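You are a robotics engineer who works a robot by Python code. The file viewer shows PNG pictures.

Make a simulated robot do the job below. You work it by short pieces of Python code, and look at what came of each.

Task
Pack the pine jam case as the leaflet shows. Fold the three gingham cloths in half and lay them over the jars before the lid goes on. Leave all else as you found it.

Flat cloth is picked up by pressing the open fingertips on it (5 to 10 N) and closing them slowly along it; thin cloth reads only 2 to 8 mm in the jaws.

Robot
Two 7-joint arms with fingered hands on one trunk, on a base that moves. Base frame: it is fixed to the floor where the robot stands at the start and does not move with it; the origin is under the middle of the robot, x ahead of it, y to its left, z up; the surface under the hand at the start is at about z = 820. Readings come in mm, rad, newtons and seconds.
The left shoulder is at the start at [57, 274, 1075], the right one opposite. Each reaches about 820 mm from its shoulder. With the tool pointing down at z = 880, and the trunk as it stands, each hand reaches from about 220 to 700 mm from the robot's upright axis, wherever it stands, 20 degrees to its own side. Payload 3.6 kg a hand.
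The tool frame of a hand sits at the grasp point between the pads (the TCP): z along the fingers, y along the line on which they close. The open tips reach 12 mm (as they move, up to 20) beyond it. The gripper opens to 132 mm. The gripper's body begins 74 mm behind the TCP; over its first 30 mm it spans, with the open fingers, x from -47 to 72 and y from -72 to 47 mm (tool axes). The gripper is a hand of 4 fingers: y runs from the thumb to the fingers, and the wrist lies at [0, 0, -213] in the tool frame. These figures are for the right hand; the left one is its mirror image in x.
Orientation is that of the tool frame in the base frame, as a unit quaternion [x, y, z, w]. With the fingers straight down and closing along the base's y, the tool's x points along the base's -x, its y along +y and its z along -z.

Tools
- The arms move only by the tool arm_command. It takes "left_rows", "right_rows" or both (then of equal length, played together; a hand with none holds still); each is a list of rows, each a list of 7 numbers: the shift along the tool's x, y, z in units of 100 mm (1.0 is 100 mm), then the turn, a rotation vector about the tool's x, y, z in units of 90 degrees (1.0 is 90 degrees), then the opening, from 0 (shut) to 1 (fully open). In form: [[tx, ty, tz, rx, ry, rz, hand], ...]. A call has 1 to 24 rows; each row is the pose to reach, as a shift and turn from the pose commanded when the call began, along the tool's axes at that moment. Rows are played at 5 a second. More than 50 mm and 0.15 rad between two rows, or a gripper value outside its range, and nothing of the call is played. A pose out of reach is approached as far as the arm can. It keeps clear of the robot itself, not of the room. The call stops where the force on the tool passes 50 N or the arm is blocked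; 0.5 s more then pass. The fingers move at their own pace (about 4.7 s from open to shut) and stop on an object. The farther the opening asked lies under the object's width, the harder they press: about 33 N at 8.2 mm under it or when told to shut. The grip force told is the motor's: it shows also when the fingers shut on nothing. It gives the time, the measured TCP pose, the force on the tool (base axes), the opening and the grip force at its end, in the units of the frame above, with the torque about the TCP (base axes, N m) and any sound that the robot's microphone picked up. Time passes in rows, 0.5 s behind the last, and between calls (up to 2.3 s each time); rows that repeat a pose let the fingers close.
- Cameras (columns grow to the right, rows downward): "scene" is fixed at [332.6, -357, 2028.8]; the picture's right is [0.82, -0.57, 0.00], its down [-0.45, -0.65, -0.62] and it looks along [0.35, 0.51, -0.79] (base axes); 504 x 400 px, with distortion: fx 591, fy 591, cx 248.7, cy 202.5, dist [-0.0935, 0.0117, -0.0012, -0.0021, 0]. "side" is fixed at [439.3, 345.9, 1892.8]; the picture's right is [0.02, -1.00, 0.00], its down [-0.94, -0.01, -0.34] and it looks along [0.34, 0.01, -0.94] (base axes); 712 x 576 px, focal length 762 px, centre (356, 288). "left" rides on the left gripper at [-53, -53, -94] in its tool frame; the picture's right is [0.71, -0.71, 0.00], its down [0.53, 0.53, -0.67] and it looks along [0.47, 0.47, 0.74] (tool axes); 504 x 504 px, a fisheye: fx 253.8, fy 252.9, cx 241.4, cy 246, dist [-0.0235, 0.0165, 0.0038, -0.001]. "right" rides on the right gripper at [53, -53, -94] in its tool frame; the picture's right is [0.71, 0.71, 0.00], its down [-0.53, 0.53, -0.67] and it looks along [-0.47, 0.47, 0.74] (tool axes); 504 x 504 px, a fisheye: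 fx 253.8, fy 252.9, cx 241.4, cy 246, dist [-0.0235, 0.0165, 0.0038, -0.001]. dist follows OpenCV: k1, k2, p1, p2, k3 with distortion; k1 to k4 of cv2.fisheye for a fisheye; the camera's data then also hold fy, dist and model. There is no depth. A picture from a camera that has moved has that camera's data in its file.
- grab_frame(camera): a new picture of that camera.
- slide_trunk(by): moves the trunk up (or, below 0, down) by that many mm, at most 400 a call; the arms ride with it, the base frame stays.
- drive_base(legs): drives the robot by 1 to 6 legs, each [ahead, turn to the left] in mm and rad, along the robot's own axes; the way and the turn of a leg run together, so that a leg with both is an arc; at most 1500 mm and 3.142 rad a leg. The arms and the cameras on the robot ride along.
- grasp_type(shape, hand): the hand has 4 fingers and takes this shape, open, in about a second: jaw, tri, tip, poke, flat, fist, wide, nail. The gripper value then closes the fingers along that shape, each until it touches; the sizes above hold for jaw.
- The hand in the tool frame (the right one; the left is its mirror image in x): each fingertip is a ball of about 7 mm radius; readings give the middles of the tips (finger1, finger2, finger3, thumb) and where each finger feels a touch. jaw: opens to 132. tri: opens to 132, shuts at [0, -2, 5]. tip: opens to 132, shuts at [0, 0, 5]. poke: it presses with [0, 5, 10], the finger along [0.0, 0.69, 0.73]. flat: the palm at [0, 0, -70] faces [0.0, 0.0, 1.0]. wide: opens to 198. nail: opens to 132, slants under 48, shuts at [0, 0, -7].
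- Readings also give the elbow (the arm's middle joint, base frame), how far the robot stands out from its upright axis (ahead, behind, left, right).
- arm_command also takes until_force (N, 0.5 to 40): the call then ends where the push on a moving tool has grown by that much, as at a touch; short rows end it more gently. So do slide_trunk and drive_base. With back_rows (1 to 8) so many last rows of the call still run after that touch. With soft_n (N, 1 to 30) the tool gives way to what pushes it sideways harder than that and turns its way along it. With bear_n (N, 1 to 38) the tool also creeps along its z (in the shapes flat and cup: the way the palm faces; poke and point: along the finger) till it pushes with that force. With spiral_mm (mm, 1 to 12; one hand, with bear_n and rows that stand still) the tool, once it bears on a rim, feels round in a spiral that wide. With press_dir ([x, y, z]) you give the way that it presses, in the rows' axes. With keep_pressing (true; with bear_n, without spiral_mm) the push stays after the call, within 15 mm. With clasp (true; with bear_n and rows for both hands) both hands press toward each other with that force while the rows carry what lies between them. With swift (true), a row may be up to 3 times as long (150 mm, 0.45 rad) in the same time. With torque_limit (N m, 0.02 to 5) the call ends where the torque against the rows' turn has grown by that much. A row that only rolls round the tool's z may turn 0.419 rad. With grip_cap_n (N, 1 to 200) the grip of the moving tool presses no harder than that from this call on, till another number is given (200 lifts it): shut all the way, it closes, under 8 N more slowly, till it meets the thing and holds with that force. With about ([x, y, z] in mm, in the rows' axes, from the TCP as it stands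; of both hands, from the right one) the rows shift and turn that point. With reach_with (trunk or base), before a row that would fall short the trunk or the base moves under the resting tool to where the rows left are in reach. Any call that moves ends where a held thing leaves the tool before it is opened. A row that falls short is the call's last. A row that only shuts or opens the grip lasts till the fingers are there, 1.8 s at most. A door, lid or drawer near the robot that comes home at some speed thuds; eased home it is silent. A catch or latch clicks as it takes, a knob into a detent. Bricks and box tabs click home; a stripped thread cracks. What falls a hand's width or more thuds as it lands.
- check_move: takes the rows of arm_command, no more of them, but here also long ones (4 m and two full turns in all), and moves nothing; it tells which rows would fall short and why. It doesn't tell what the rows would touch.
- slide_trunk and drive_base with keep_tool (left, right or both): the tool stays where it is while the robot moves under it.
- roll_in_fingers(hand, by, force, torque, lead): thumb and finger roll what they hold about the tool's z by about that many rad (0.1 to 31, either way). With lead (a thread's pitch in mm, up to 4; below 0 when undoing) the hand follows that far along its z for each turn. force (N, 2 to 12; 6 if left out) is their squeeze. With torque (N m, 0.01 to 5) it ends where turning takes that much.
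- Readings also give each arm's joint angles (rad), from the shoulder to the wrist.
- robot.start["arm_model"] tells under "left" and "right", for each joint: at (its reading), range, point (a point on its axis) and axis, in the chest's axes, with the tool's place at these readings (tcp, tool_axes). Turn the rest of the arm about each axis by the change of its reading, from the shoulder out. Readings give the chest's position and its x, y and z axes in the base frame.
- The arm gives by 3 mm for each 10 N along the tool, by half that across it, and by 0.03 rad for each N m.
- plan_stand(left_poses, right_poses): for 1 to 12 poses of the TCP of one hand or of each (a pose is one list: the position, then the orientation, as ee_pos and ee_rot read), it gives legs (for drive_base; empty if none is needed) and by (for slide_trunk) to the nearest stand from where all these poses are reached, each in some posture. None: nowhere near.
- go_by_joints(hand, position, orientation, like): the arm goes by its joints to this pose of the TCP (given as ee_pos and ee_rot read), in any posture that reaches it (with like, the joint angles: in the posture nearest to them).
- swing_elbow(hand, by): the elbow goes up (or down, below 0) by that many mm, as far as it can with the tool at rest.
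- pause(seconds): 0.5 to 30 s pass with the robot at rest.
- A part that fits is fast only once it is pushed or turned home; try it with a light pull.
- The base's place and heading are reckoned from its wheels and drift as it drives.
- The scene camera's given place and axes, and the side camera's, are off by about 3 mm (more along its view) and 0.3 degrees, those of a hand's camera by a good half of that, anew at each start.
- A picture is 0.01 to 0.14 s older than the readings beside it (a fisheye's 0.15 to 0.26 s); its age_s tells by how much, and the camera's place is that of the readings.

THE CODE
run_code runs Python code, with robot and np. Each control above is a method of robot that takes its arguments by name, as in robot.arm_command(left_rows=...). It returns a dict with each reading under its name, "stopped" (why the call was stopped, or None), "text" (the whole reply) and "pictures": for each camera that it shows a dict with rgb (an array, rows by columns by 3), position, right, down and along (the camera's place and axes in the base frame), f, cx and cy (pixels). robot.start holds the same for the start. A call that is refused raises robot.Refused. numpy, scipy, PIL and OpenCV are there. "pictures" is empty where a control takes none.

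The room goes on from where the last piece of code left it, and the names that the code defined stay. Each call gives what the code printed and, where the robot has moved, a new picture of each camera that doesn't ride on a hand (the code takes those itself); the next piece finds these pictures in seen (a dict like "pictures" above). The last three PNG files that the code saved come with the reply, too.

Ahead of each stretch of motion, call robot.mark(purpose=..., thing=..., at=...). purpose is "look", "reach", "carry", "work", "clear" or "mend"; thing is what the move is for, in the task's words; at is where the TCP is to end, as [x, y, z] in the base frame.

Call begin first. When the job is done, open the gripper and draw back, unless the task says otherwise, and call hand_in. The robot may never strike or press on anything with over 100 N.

Request:
begin()

```text
The code runs in /workdir/runs/start0.
time: 0.0
left_ee_pos: [390.7, 251.5, 1054.7]
left_ee_rot: [0.003, 1.0, 0.001, -0.002]
left_wrist_force: [0.0, 0.0, 0.0]
left_ft_torque: [0.0, 0.0, 0.0]
left_finger_gap: 132.0
left_finger_force: 0.1
left_shape: jaw
left_fingertips: [[-72.9, 0.7, 5.6], [-0.4, 73.3, 5.0], [72.9, -0.2, 5.2], [0.7, -72.9, 5.5]]
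left_joint angles: [1.983, 1.319, -1.337, 1.943, -1.038, 1.719, -0.489]
left_elbow: [236.9, 490.1, 1213.1]
right_ee_pos: [476.3, -75.6, 1095.3]
right_ee_rot: [0.002, 1.0, 0.003, 0.002]
right_wrist_force: [0.0, 0.0, 0.0]
right_ft_torque: [0.0, 0.0, 0.0]
right_finger_gap: 132.0
right_finger_force: 0.0
right_shape: jaw
right_fingertips: [[71.8, 0.2, 5.1], [-0.3, 72.5, 5.3], [-72.0, -0.4, 4.7], [-0.2, -73.4, 4.6]]
right_joint angles: [2.201, 0.693, -1.525, 1.269, 2.171, -1.693, -0.527]
right_elbow: [310.0, -309.1, 1256.0]
trunk travel left (down, up): [-327.0, 349.0]
robot x, y, heading: [0.7, -1.5, -0.001]
stands out: [550.0, 250.0, 560.0, 380.0]
chest position: [17.1, -0.0, 1049.1]
chest axes: [[0.997, 0.0, -0.0778], [0.0, 1.0, 0.0], [0.0778, 0.0, 0.997]]
at 0 s; pictures: scene, side
```

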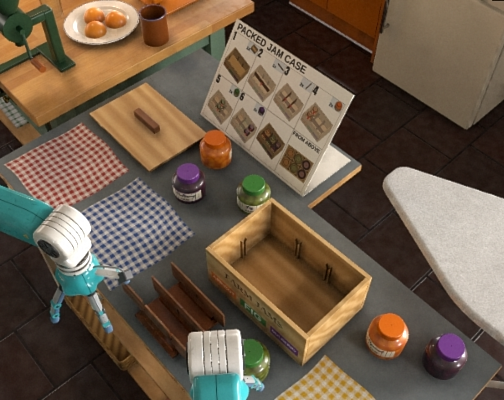

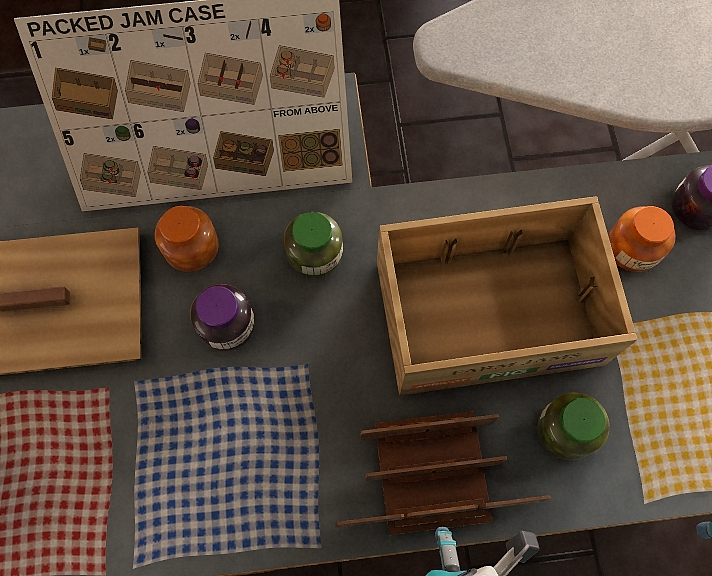

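```python
from PIL import Image
import cv2, json
print(robot.start.keys())
print(robot.start['pictures'].keys())
for k,v in robot.start['pictures'].items():
    print(k,{a:(b if a!='rgb' else b.shape) for a,b in v.items()})
print(robot.start['arm_model'])
def save(img,name,box=None,s=1):
    im=Image.fromarray(img)
    if box: im=im.crop(box)
    im=im.resize((int(im.width*s),int(im.height*s)),Image.LANCZOS)
    im.save(name)
S=robot.start['pictures']
save(S['side']['rgb'],'a.png',(10,0,370,220),4)
save(S['scene']['rgb'],'b.png',None,3)
save(S['side']['rgb'],'c.png',None,2)
```

```text
dict_keys(['stopped', 'text', 'time', 'left_ee_pos', 'left_ee_rot', 'left_wrist_force', 'left_ft_torque', 'left_finger_gap', 'left_finger_force', 'left_shape', 'left_fingertips', 'left_joint angles', 'left_elbow', 'right_ee_pos', 'right_ee_rot', 'right_wrist_force', 'right_ft_torque', 'right_finger_gap', 'right_finger_force', 'right_shape', 'right_fingertips', 'right_joint angles', 'right_elbow', 'trunk travel left (down, up)', 'robot x, y, heading', 'stands out', 'chest position', 'chest axes', 'pictures', 'arm_model'])
dict_keys(['scene', 'right', 'left', 'side'])
scene {'position': array([ 332.6, -357. , 2028.8]), 'right': array([ 0.8244, -0.5661,  0.    ]), 'down': array([-0.4463, -0.6499, -0.6152]), 'along': array([ 0.3482,  0.5071, -0.7884]), 'f': 591.0, 'cx': 248.7, 'cy': 202.5, 'fy': 591.0, 'dist': array([-0.0935,  0.0117, -0.0012, -0.0021,  0.    ]), 'model': 'radial', 'age_s': 0.099, 'rgb': (400, 504, 3)}
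right {'position': array([ 422.5, -130. , 1187.7]), 'right': array([-0.7039,  0.7103,  0.0023]), 'down': array([0.5261, 0.5191, 0.6736]), 'along': array([ 0.4772,  0.4755, -0.7391]), 'f': 253.8, 'cx': 241.4, 'cy': 246.0, 'fy': 252.9, 'dist': array([-0.0235,  0.0165,  0.0038, -0.001 ]), 'model': 'fisheye', 'age_s': 0.233, 'rgb': (504, 504, 3)}
left {'position': array([ 444.8,  197.1, 1148.3]), 'right': array([-0.7124, -0.7018,  0.0016]), 'down': array([-0.5193,  0.5286,  0.6716]), 'along': array([-0.4722,  0.4776, -0.7409]), 'f': 253.8, 'cx': 241.4, 'cy': 246.0, 'fy': 252.9, 'dist': array([-0.0235,  0.0165,  0.0038, -0.001 ]), 'model': 'fisheye', 'age_s': 0.163, 'rgb': (504, 504, 3)}
side {'position': array([ 439.3,  345.9, 1892.8]), 'right': array([ 0.0158, -0.9999,  0.    ]), 'down': array([-0.9404, -0.0149, -0.3399]), 'along': array([ 0.3398,  0.0054, -0.9405]), 'f': 761.6, 'cx': 356.0, 'cy': 288.0, 'age_s': 0.068, 'rgb': (576, 712, 3)}
{'left': {'at': [1.98252, 1.31912, -1.3364, 1.9422, -1.03795, 1.7195, -0.48834], 'range': [[-1.15192, 2.96706], [-0.40143, 2.56563], [-2.56563, 2.56563], [0.03491, 2.51327], [-2.86234, 2.86234], [-2.00713, 2.00713], [-3.00197, 3.00197]], 'point': [[18.9, 214.5, 1.4], [37.3, 274.3, 28.4], [82.2, 344.6, 70.7], [206.4, 489.9, 180.4], [267.7, 422.7, 213.2], [355.1, 251.0, 248.6], [359.2, 251.1, 193.7]], 'axis': [[0.0003, -0.9553, -0.2955], [-0.4011, -0.2708, 0.8751], [-0.4799, -0.7516, -0.4526], [0.5713, 0.1238, -0.8114], [-0.4463, 0.8765, -0.1805], [0.8835, 0.4636, 0.0668], [-0.0745, -0.0016, 0.9972]], 'slides': [False, False, False, False, False, False, False], 'tcp': [370.9, 251.3, 36.3], 'tool_axes': [[-0.9972, 0.0063, -0.0745], [0.0061, 1.0, 0.0021], [0.0745, 0.0016, -0.9972]]}, 'right': {'at': [2.20156, 0.69307, -1.52472, 1.2692, 2.17189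, -1.69297, -0.52779], 'range': [[-1.15192, 2.96706], [-0.40143, 2.56563], [-2.56563, 2.56563], [0.03491, 2.51327], [-2.86234, 2.86234], [-2.00713, 2.00713], [-3.00197, 3.00197]], 'point': [[18.9, -214.6, 1.4], [35.1, -273.2, 32.0], [104.9, -292.4, 91.4], [275.9, -309.2, 229.3], [339.4, -244.4, 262.6], [435.5, -76.9, 295.6], [440.0, -76.6, 240.7]], 'axis': [[-0.0003, -0.9553, 0.2955], [0.5905, -0.2386, -0.7709], [0.7453, -0.205, 0.6344], [-0.6042, 0.1947, 0.7727], [0.4905, 0.8551, 0.1681], [0.8596, -0.5065, 0.0677], [0.0822, 0.0062, -0.9966]], 'slides': [False, False, False, False, False, False, False], 'tcp': [452.9, -75.6, 83.4], 'tool_axes': [[-0.9966, 0.0033, -0.0822], [0.0028, 1.0, 0.0065], [0.0822, 0.0062, -0.9966]]}}
at 0 s; pictures: a.png, b.png, c.png
```

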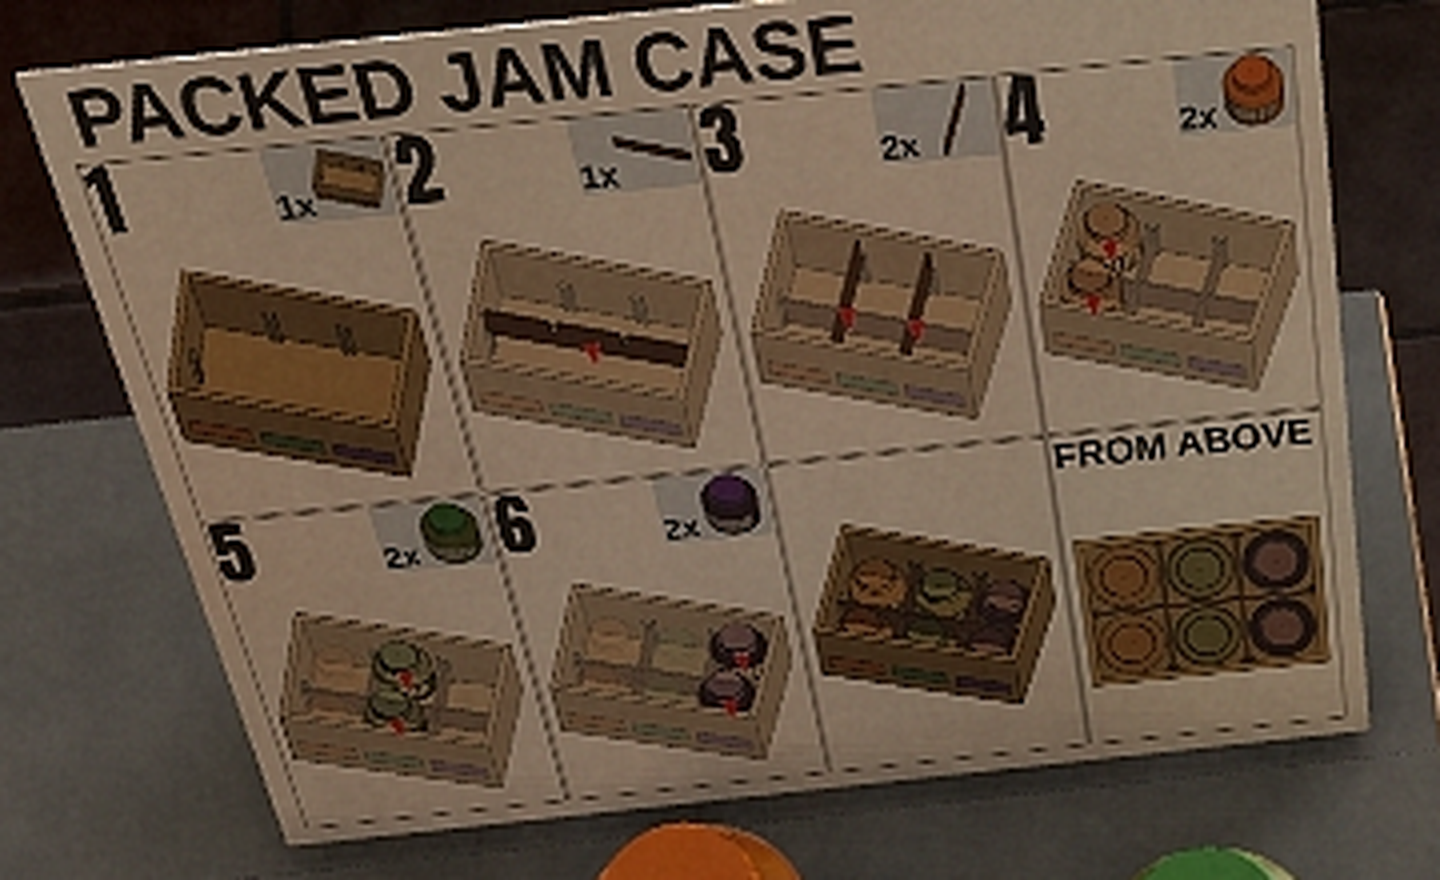

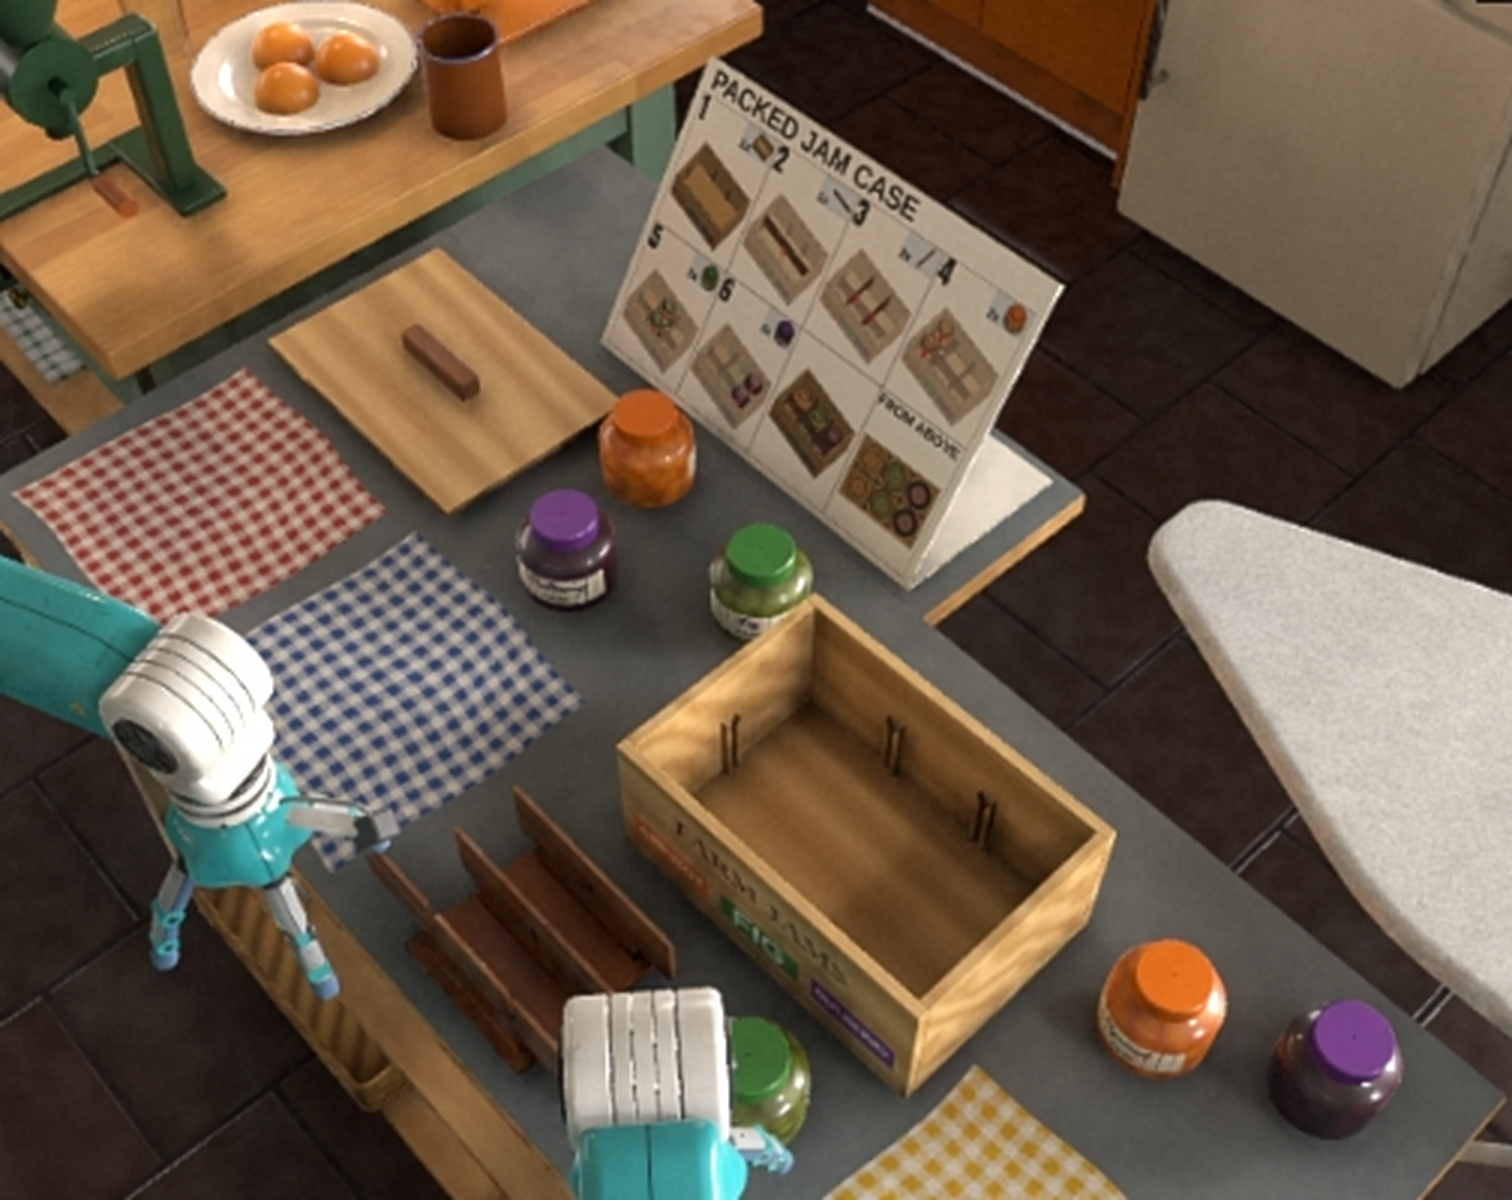

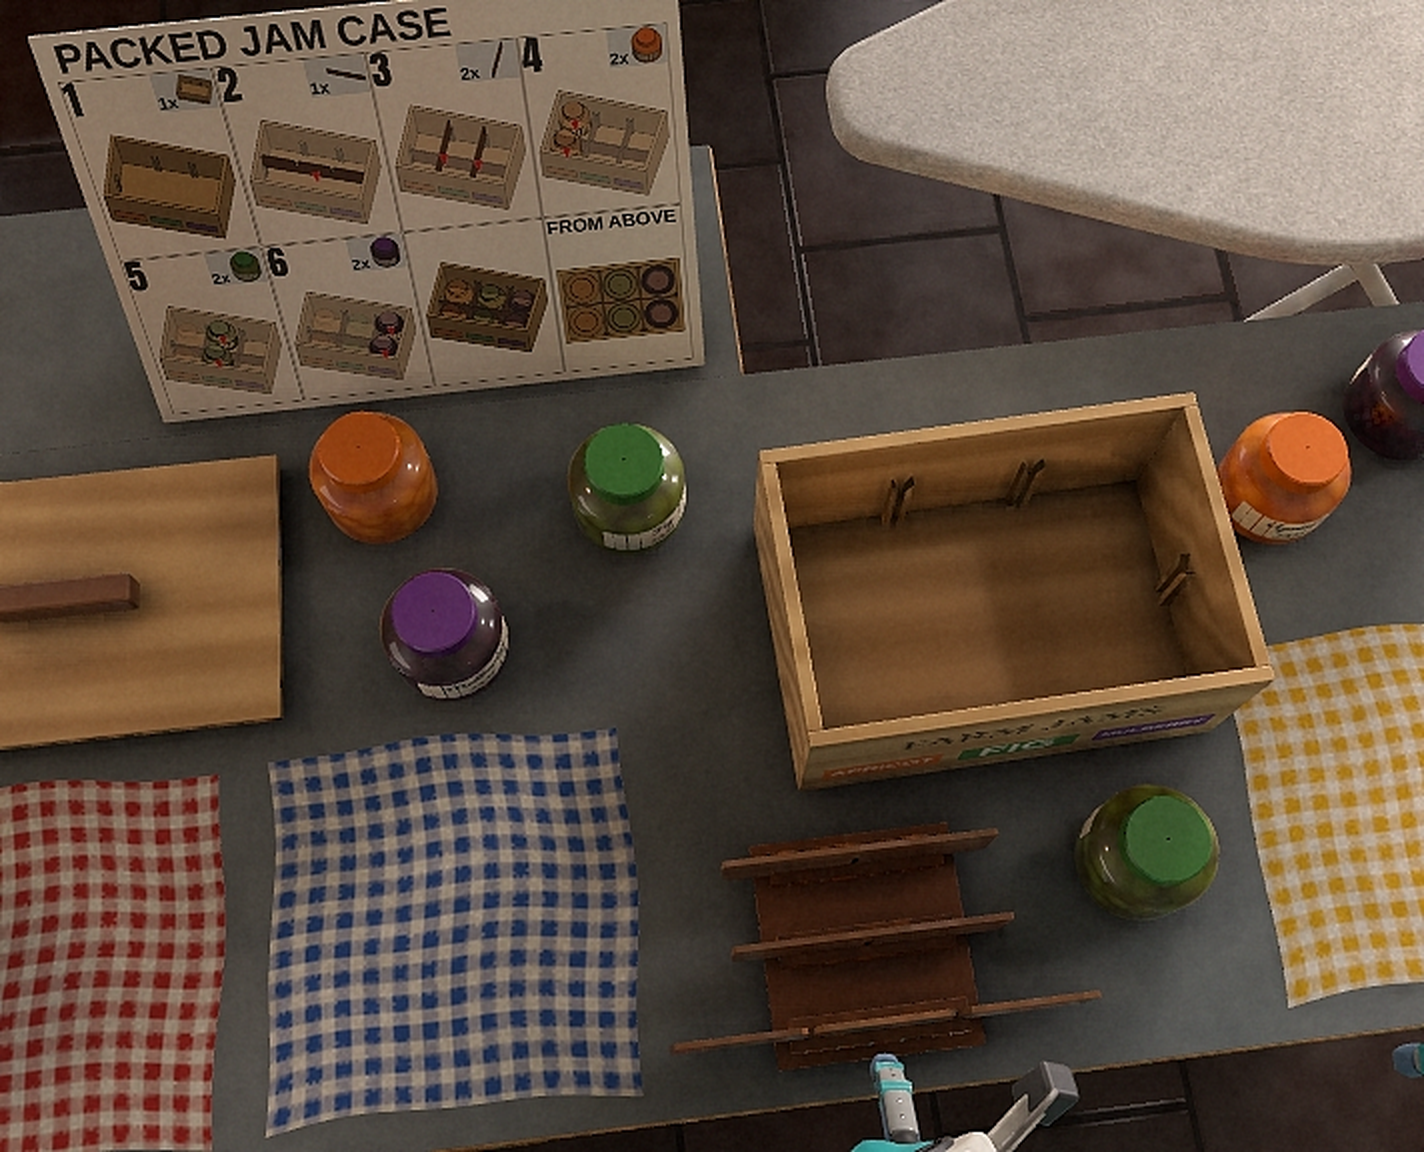

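```python
save(S['left']['rgb'],'a.png',None,2.5)
save(S['right']['rgb'],'b.png',None,2.5)
save(S['side']['rgb'],'c.png',(325,390,565,550),6)
```

```text
at 0 s; pictures: a.png, b.png, c.png
```

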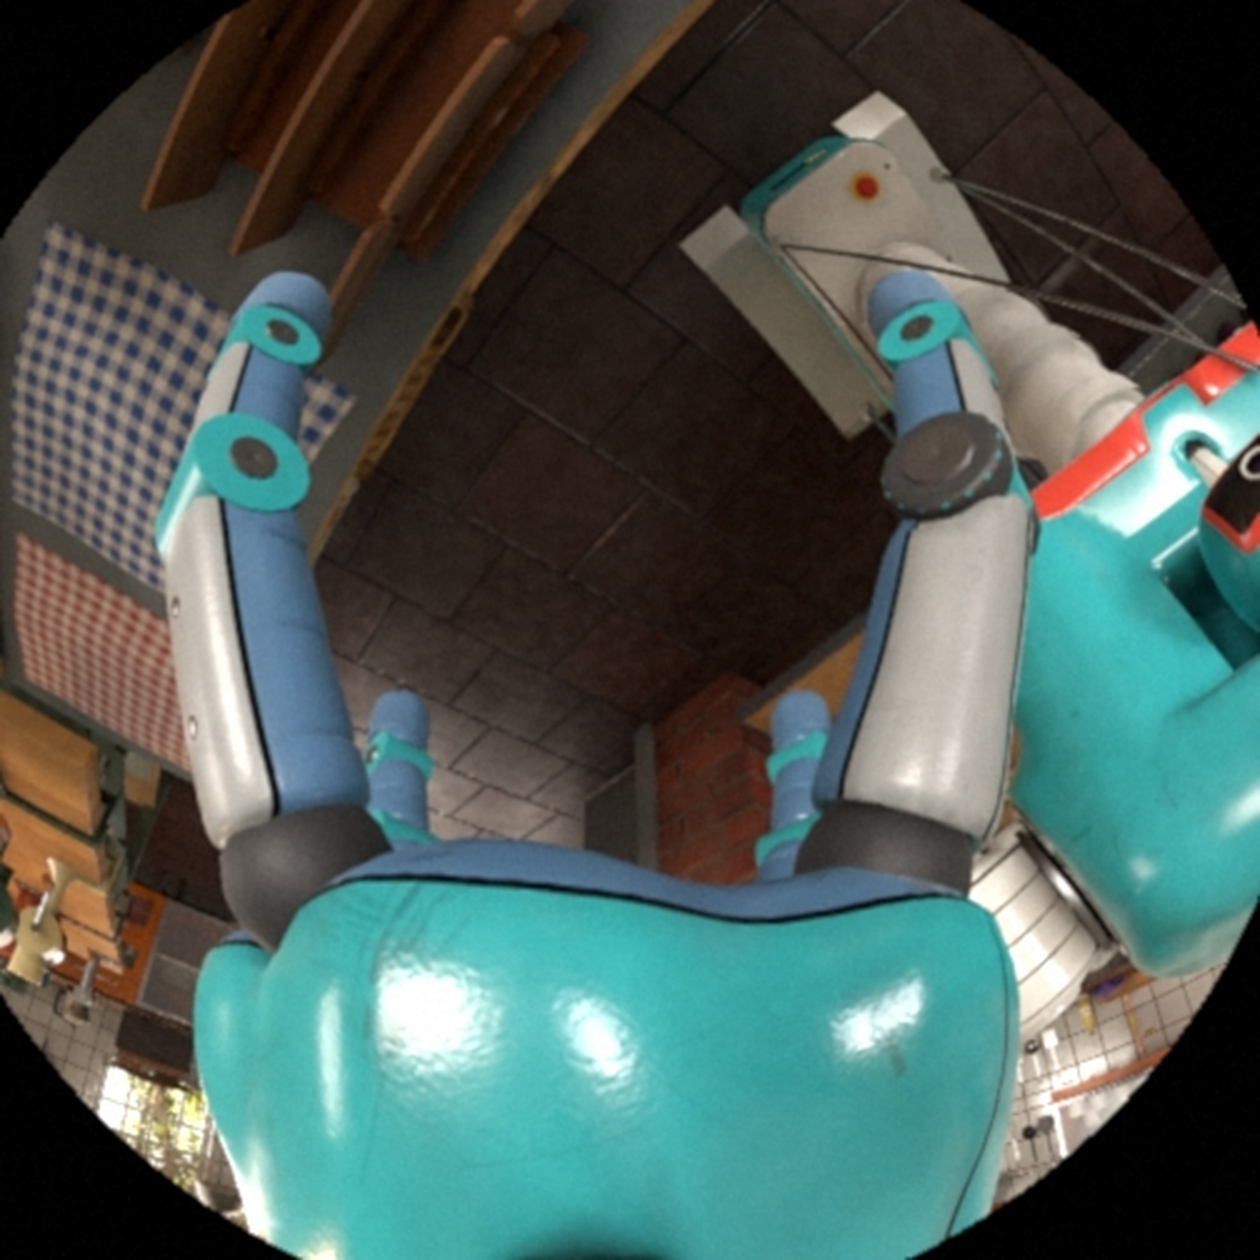

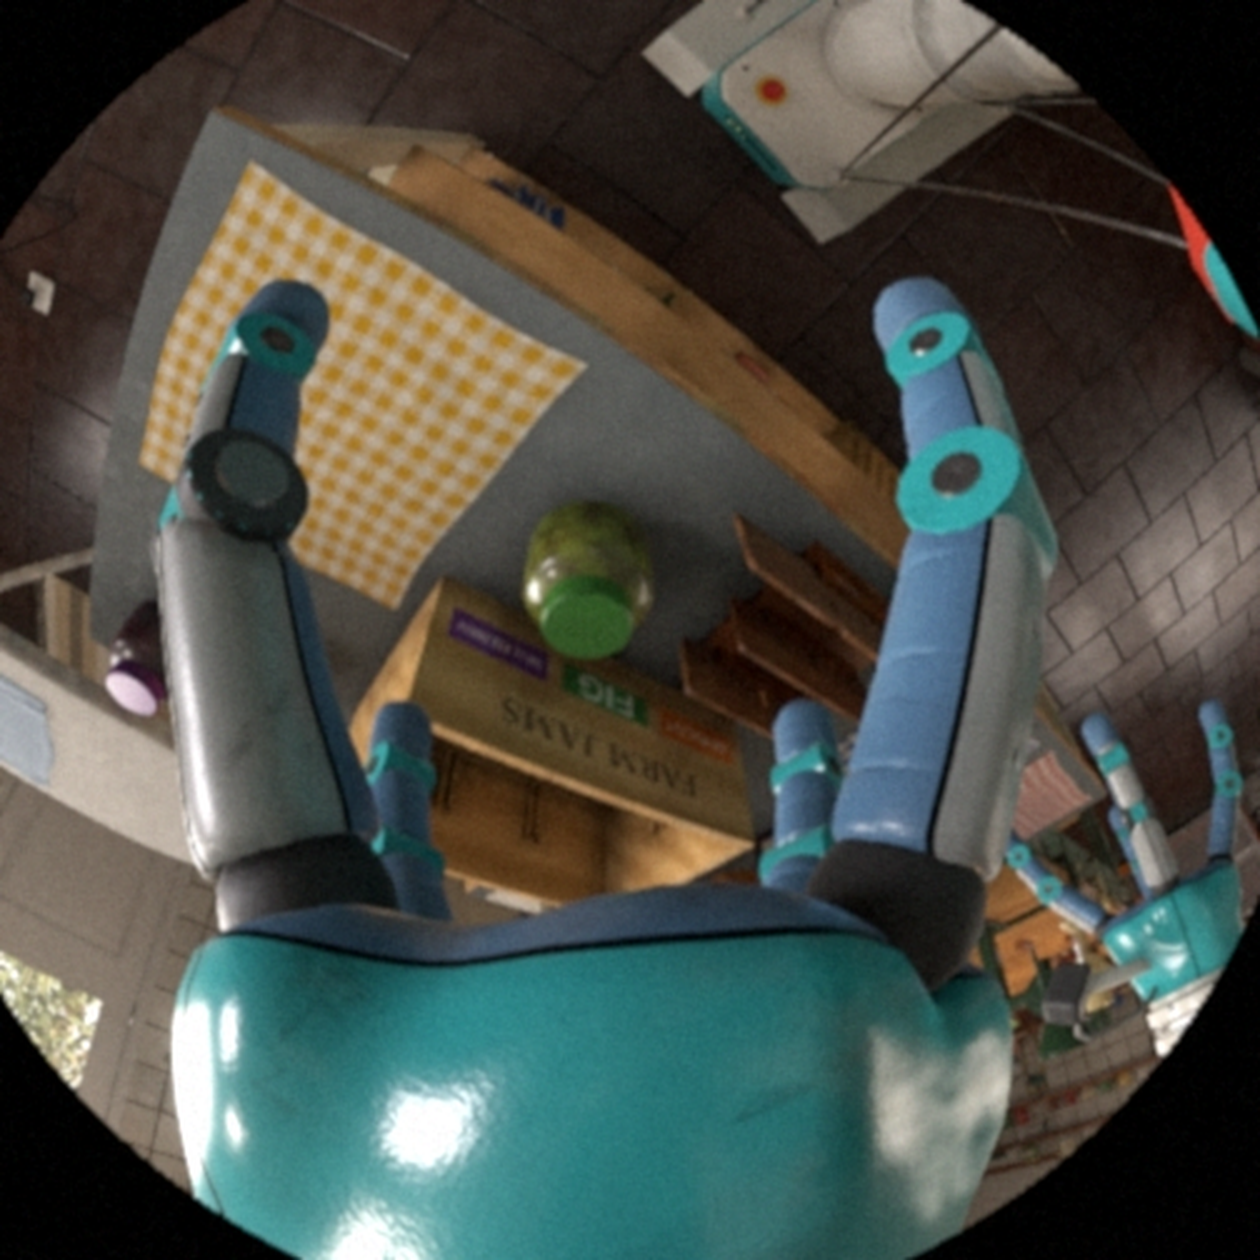

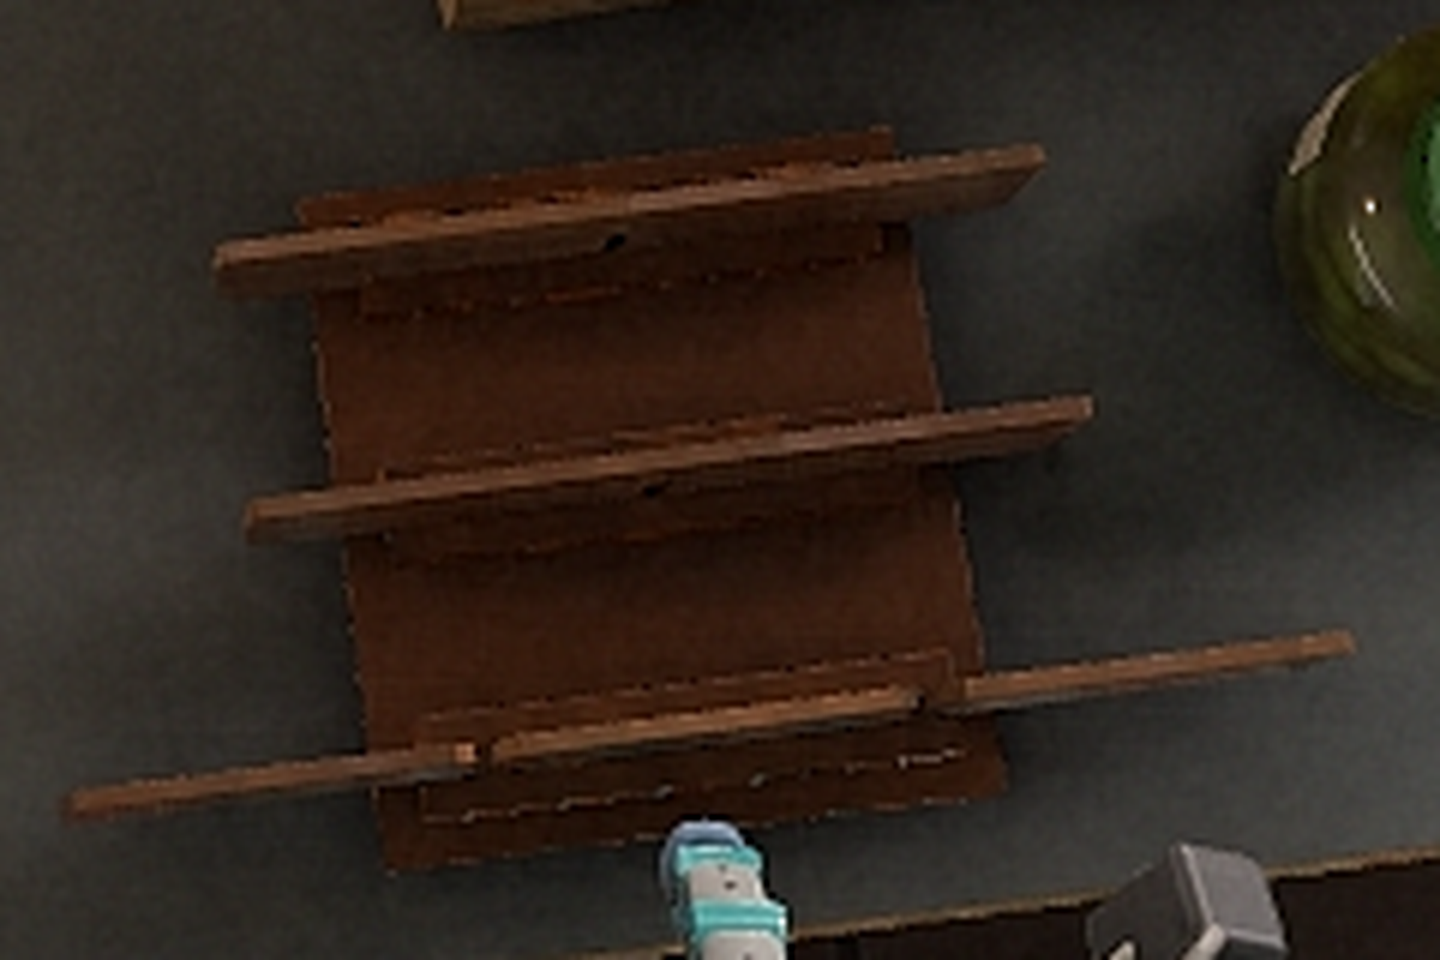

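```python
from scipy.spatial.transform import Rotation as Rot
from PIL import ImageDraw
np.set_printoptions(precision=1,suppress=True)
def ray(c,u,v):
    fx=c['f'];fy=c.get('fy',fx)
    K=np.array([[fx,0,c['cx']],[0,fy,c['cy']],[0,0,1.]])
    m=c.get('model')
    if m=='fisheye':
        x=(u-c['cx'])/fx;y=(v-c['cy'])/fy
        td=np.hypot(x,y);th=td;k=c['dist']
        for i in range(30):
            f=th*(1+k[0]*th**2+k[1]*th**4+k[2]*th**6+k[3]*th**8)-td
            df=1+3*k[0]*th**2+5*k[1]*th**4+7*k[2]*th**6+9*k[3]*th**8
            th-=f/df
        s=np.sin(th)/max(td,1e-9)
        d=np.array([x*s,y*s,np.cos(th)])
    elif m=='radial':
        p=cv2.undistortPoints(np.array([[[u,v]]],float),K,np.array(c['dist']))[0,0]
        d=np.array([p[0],p[1],1])
    else:
        d=np.array([(u-c['cx'])/fx,(v-c['cy'])/fy,1])
    w=d[0]*np.array(c['right'])+d[1]*np.array(c['down'])+d[2]*np.array(c['along'])
    return np.array(c['position'],float),w/np.linalg.norm(w)
def proj(c,P):
    P=np.atleast_2d(np.array(P,float))-np.array(c['position'])
    X=P@np.array(c['right']);Y=P@np.array(c['down']);Z=P@np.array(c['along'])
    fx=c['f'];fy=c.get('fy',fx);m=c.get('model')
    if m=='fisheye':
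        r=np.hypot(X,Y);th=np.arctan2(r,Z);k=c['dist']
        td=th*(1+k[0]*th**2+k[1]*th**4+k[2]*th**6+k[3]*th**8)
        x=X/np.maximum(r,1e-9)*td;y=Y/np.maximum(r,1e-9)*td
    elif m=='radial':
        x=X/Z;y=Y/Z;k1,k2,p1,p2,k3=c['dist'];r2=x*x+y*y
        q=1+k1*r2+k2*r2**2+k3*r2**3
        x,y=x*q+2*p1*x*y+p2*(r2+2*x*x),y*q+p1*(r2+2*y*y)+2*p2*x*y
    else:
        x=X/Z;y=Y/Z
    return np.stack([fx*x+c['cx'],fy*y+c['cy']],1)
def onz(c,u,v,z):
    o,d=ray(c,u,v);return o+d*(z-o[2])/d[2]
def tri(*obs):
    A=np.zeros((3,3));b=np.zeros(3);rs=[]
    for c,u,v in obs:
        o,d=ray(c,u,v);M=np.eye(3)-np.outer(d,d);A+=M;b+=M@o;rs.append((o,M))
    p=np.linalg.solve(A,b)
    return p,np.array([np.linalg.norm(M@(p-o)) for o,M in rs])
def zoom(c,name,box,s,pts=None,step=10,gain=1.0,lines=None):
    # pixel centres: coordinate u is at image x=(u+0.5-box0)*s
    im=Image.fromarray(np.clip(255*(c['rgb']/255.)**(1/gain),0,255).astype(np.uint8)).crop(box)
    im=im.resize((int(im.width*s),int(im.height*s)),Image.BICUBIC)
    d=ImageDraw.Draw(im)
    for u in range((box[0]//step+1)*step,box[2],step):
        x=(u+.5-box[0])*s;d.line([x,0,x,8],fill=(255,255,0));d.text((x-8,9),str(u),fill=(255,255,0))
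    for v in range((box[1]//step+1)*step,box[3],step):
        y=(v+.5-box[1])*s;d.line([0,y,8,y],fill=(255,255,0));d.text((10,y-5),str(v),fill=(255,255,0))
    if pts is not None:
        for u,v in proj(c,pts):
            x=(u+.5-box[0])*s;y=(v+.5-box[1])*s
            d.line([x-5,y,x+5,y],fill=(0,255,255));d.line([x,y-5,x,y+5],fill=(0,255,255))
    if lines is not None:
        for a,b in lines:
            q=proj(c,np.linspace(a,b,20));q=(q+.5-np.array(box[:2]))*s
            d.line([tuple(t) for t in q],fill=(0,255,255))
    im.save(name)
zoom(S['side'],'a.png',(365,185,645,405),5,gain=1.3)
zoom(S['scene'],'b.png',(195,190,385,375),7,gain=1.3)
zoom(S['scene'],'c.png',(110,250,280,400),8,gain=1.5)
```

```text
at 0 s; pictures: a.png, b.png, c.png
```

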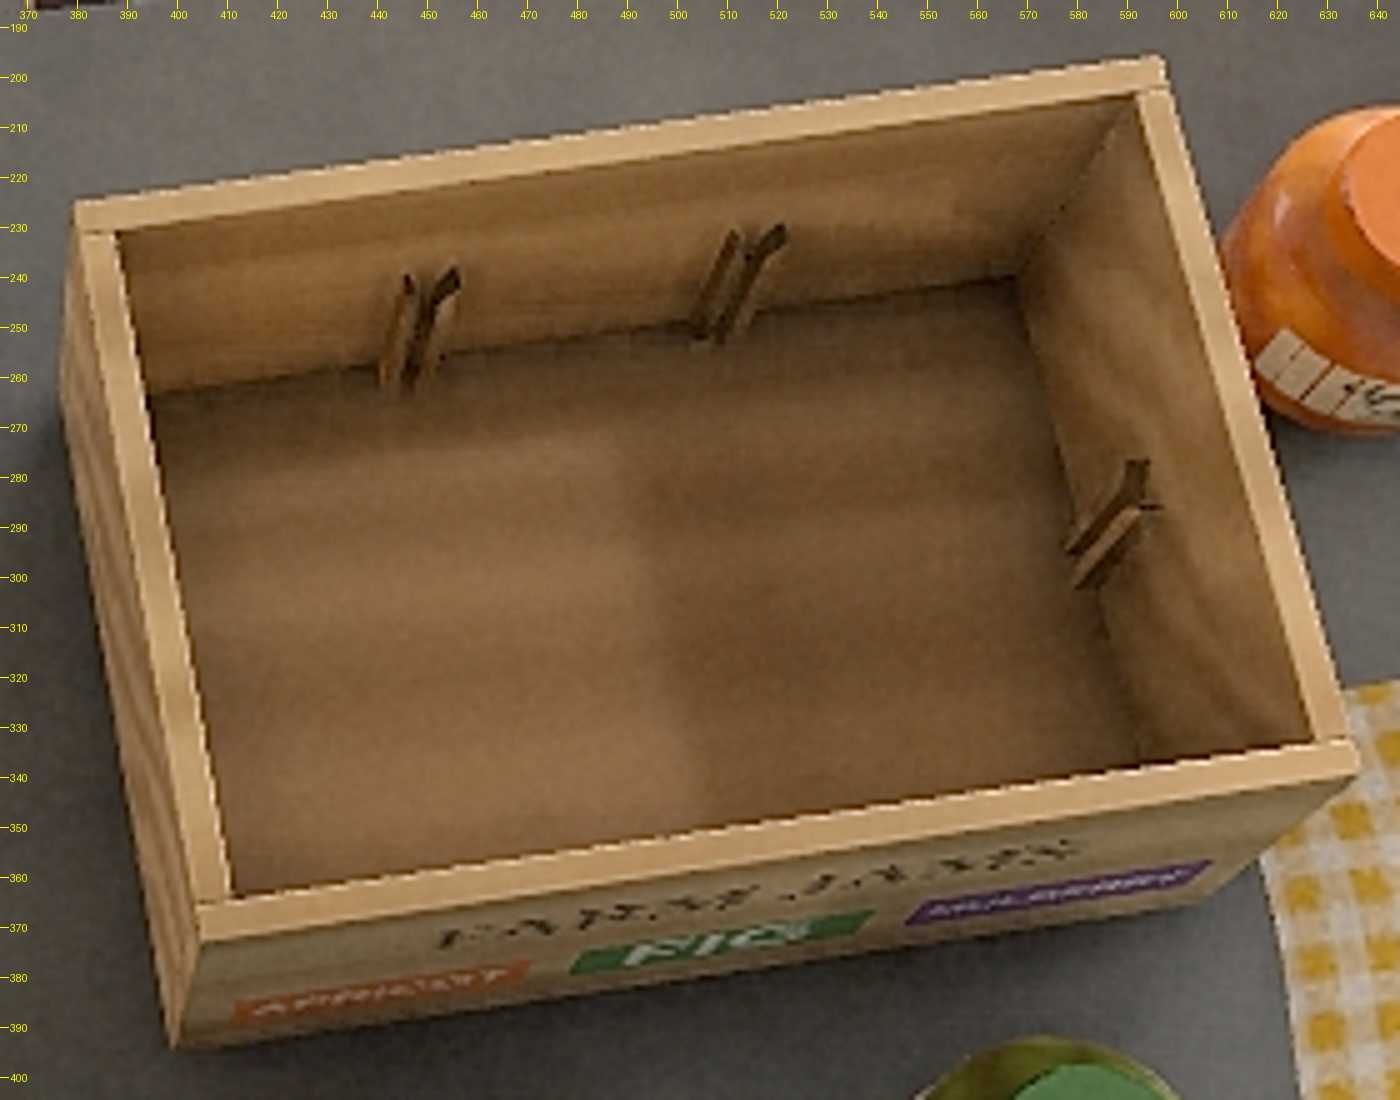

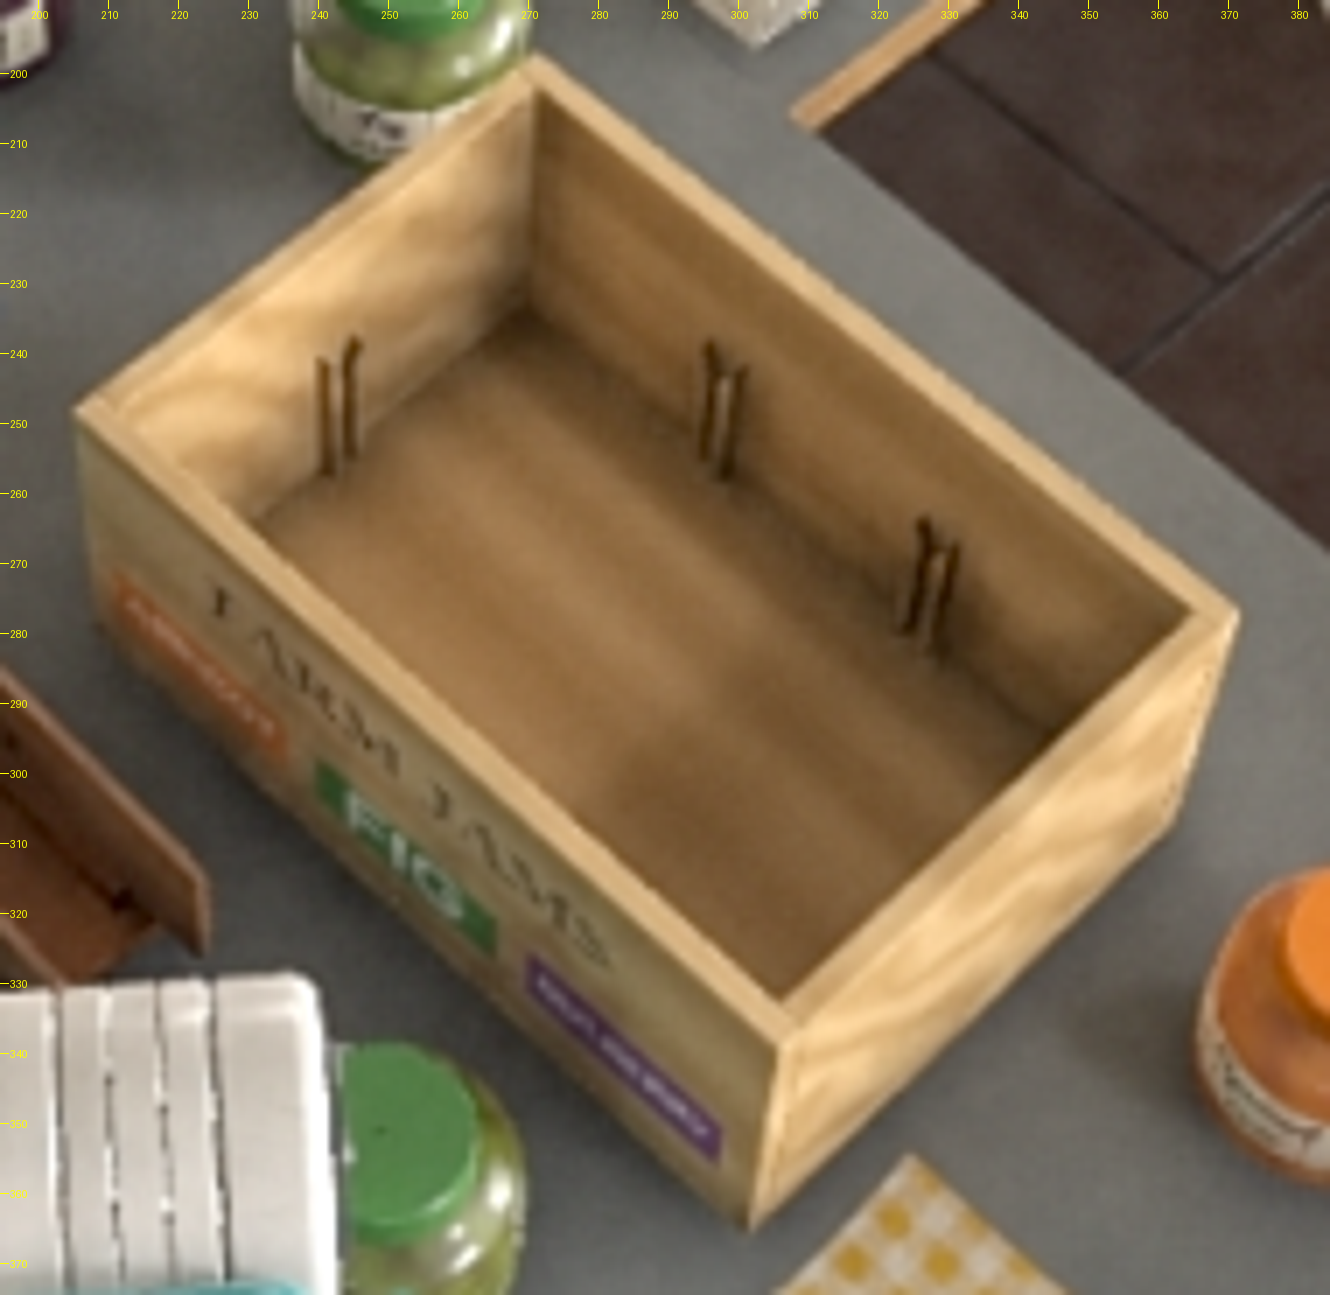

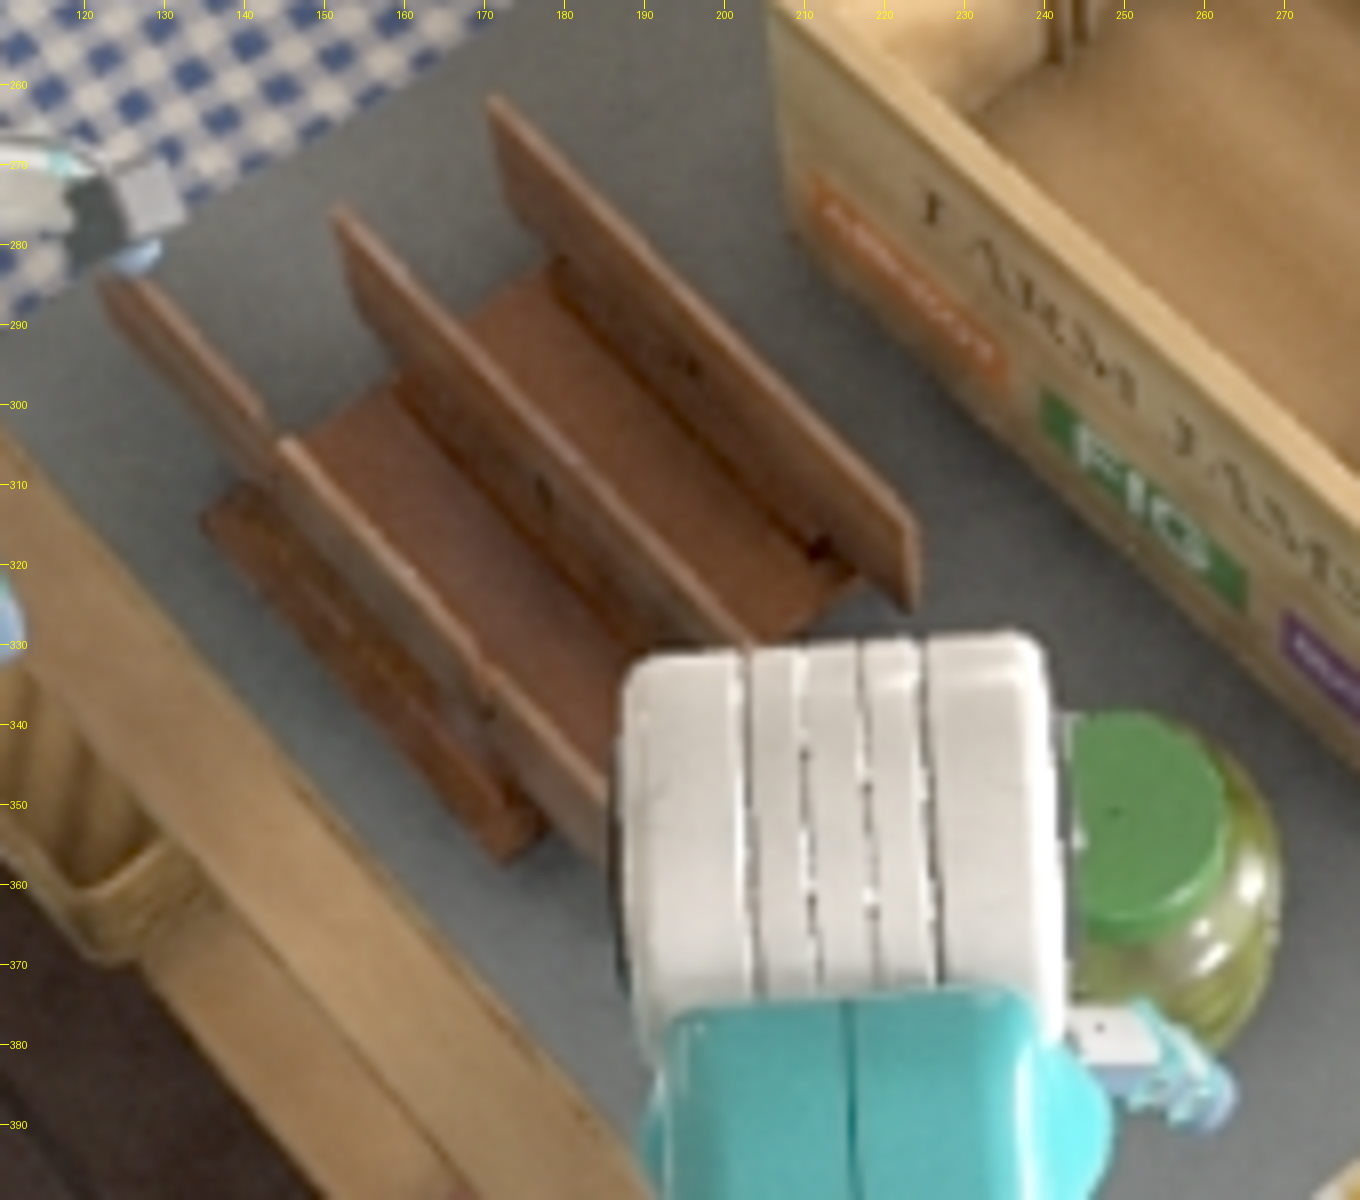

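```python
sd,sc=S['side'],S['scene']
def zp(box,s): return lambda x,y:(x/s+box[0]-.5,y/s+box[1]-.5)
A=zp((365,185),5);B=zp((195,190),7)
cor={}
for n,a,b in [('FL',(75,201),(533,53)),('FR',(1163,55),(1241,612)),('NR',(1360,770),(783,1044)),('NL',(199,942),(74,410)),('bNR',(1208,902),(750,1230)),('iFL',(117,233),(537,88)),('iFR',(1136,94),(1194,610)),('iNR',(1313,742),(779,1003)),('g1',(410,275),(711,340)),('g2',(455,270),(743,365)),('g3',(735,232),(923,517)),('g4',(782,226),(957,540))]:
    p,e=tri((sd,*A(*a)),(sc,*B(*b)));cor[n]=p;print(n,p,e)
for a,b in [('FL','FR'),('NL','NR'),('FL','NL'),('FR','NR'),('iFL','iFR'),('iFR','iNR')]:
    d=cor[a]-cor[b];print(a,b,np.linalg.norm(d),np.degrees(np.arctan2(d[1],d[0])))
C=zp((325,390),6);D=zp((110,250),8)
for n,a,b in [('s1L',(217,255),(493,98)),('s1R',(1045,153),(915,522)),('s2L',(248,510),(337,206)),('Lnotch1R',(497,745),(286,440)),('Lnotch2L',(912,695),(478,655)),('rackNL',(388,873),(199,515)),('rackNR',(1005,797),(503,855))]:
    p,e=tri((sd,*C(*a)),(sc,*D(*b)));print(n,p,e)
zoom(sd,'a.png',(140,195,360,360),6)
zoom(sc,'b.png',(160,120,290,225),10)
zoom(sc,'c.png',(350,300,480,390),10)
```

```text
FL [865.3 321.2 951.7] [5.2 5.2]
FR [914.3  23.4 952.9] [4.3 4.3]
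NR [712.8  -9.1 951.5] [3.2 3.2]
NL [663.6 288.6 947.1] [3.7 3.7]
bNR [711.6 -10.5 820.7] [2.6 2.6]
iFL [858.  309.7 949.3] [4.4 4.4]
iFR [902.5  31.9 953.3] [4. 4.]
iNR [720.2   1.9 950.6] [3.4 3.4]
g1 [870.3 224.2 894.7] [4.8 4.8]
g2 [873.3 211.  892.7] [4.4 4.4]
g3 [885.7 130.6 893. ] [4.9 4.9]
g4 [888.2 117.1 893.7] [4.3 4.3]
FL FR 301.824697400703 99.35126512125156
NL NR 301.80070518746237 99.3868199326414
FL NL 204.3118180709411 9.18161209946876
FR NR 204.07665434925653 9.16623430654298
iFL iFR 281.3612778522874 99.10158805513638
iFR iNR 184.7616450663043 9.365130272012046
s1L [600.1 342.7 876.4] [3.2 3.2]
s1R [625.2 159.1 880.2] [2.9 2.9]
s2L [545.  335.2 877.9] [3.1 3.1]
Lnotch1R [497.7 281.1 871.6] [2.6 2.6]
Lnotch2L [508.7 192.6 877.3] [3. 3.]
rackNL [472.9 302.4 819.9] [2.6 2.6]
rackNR [492.  164.  821.4] [2. 2.]
at 0 s; pictures: a.png, b.png, c.png
```

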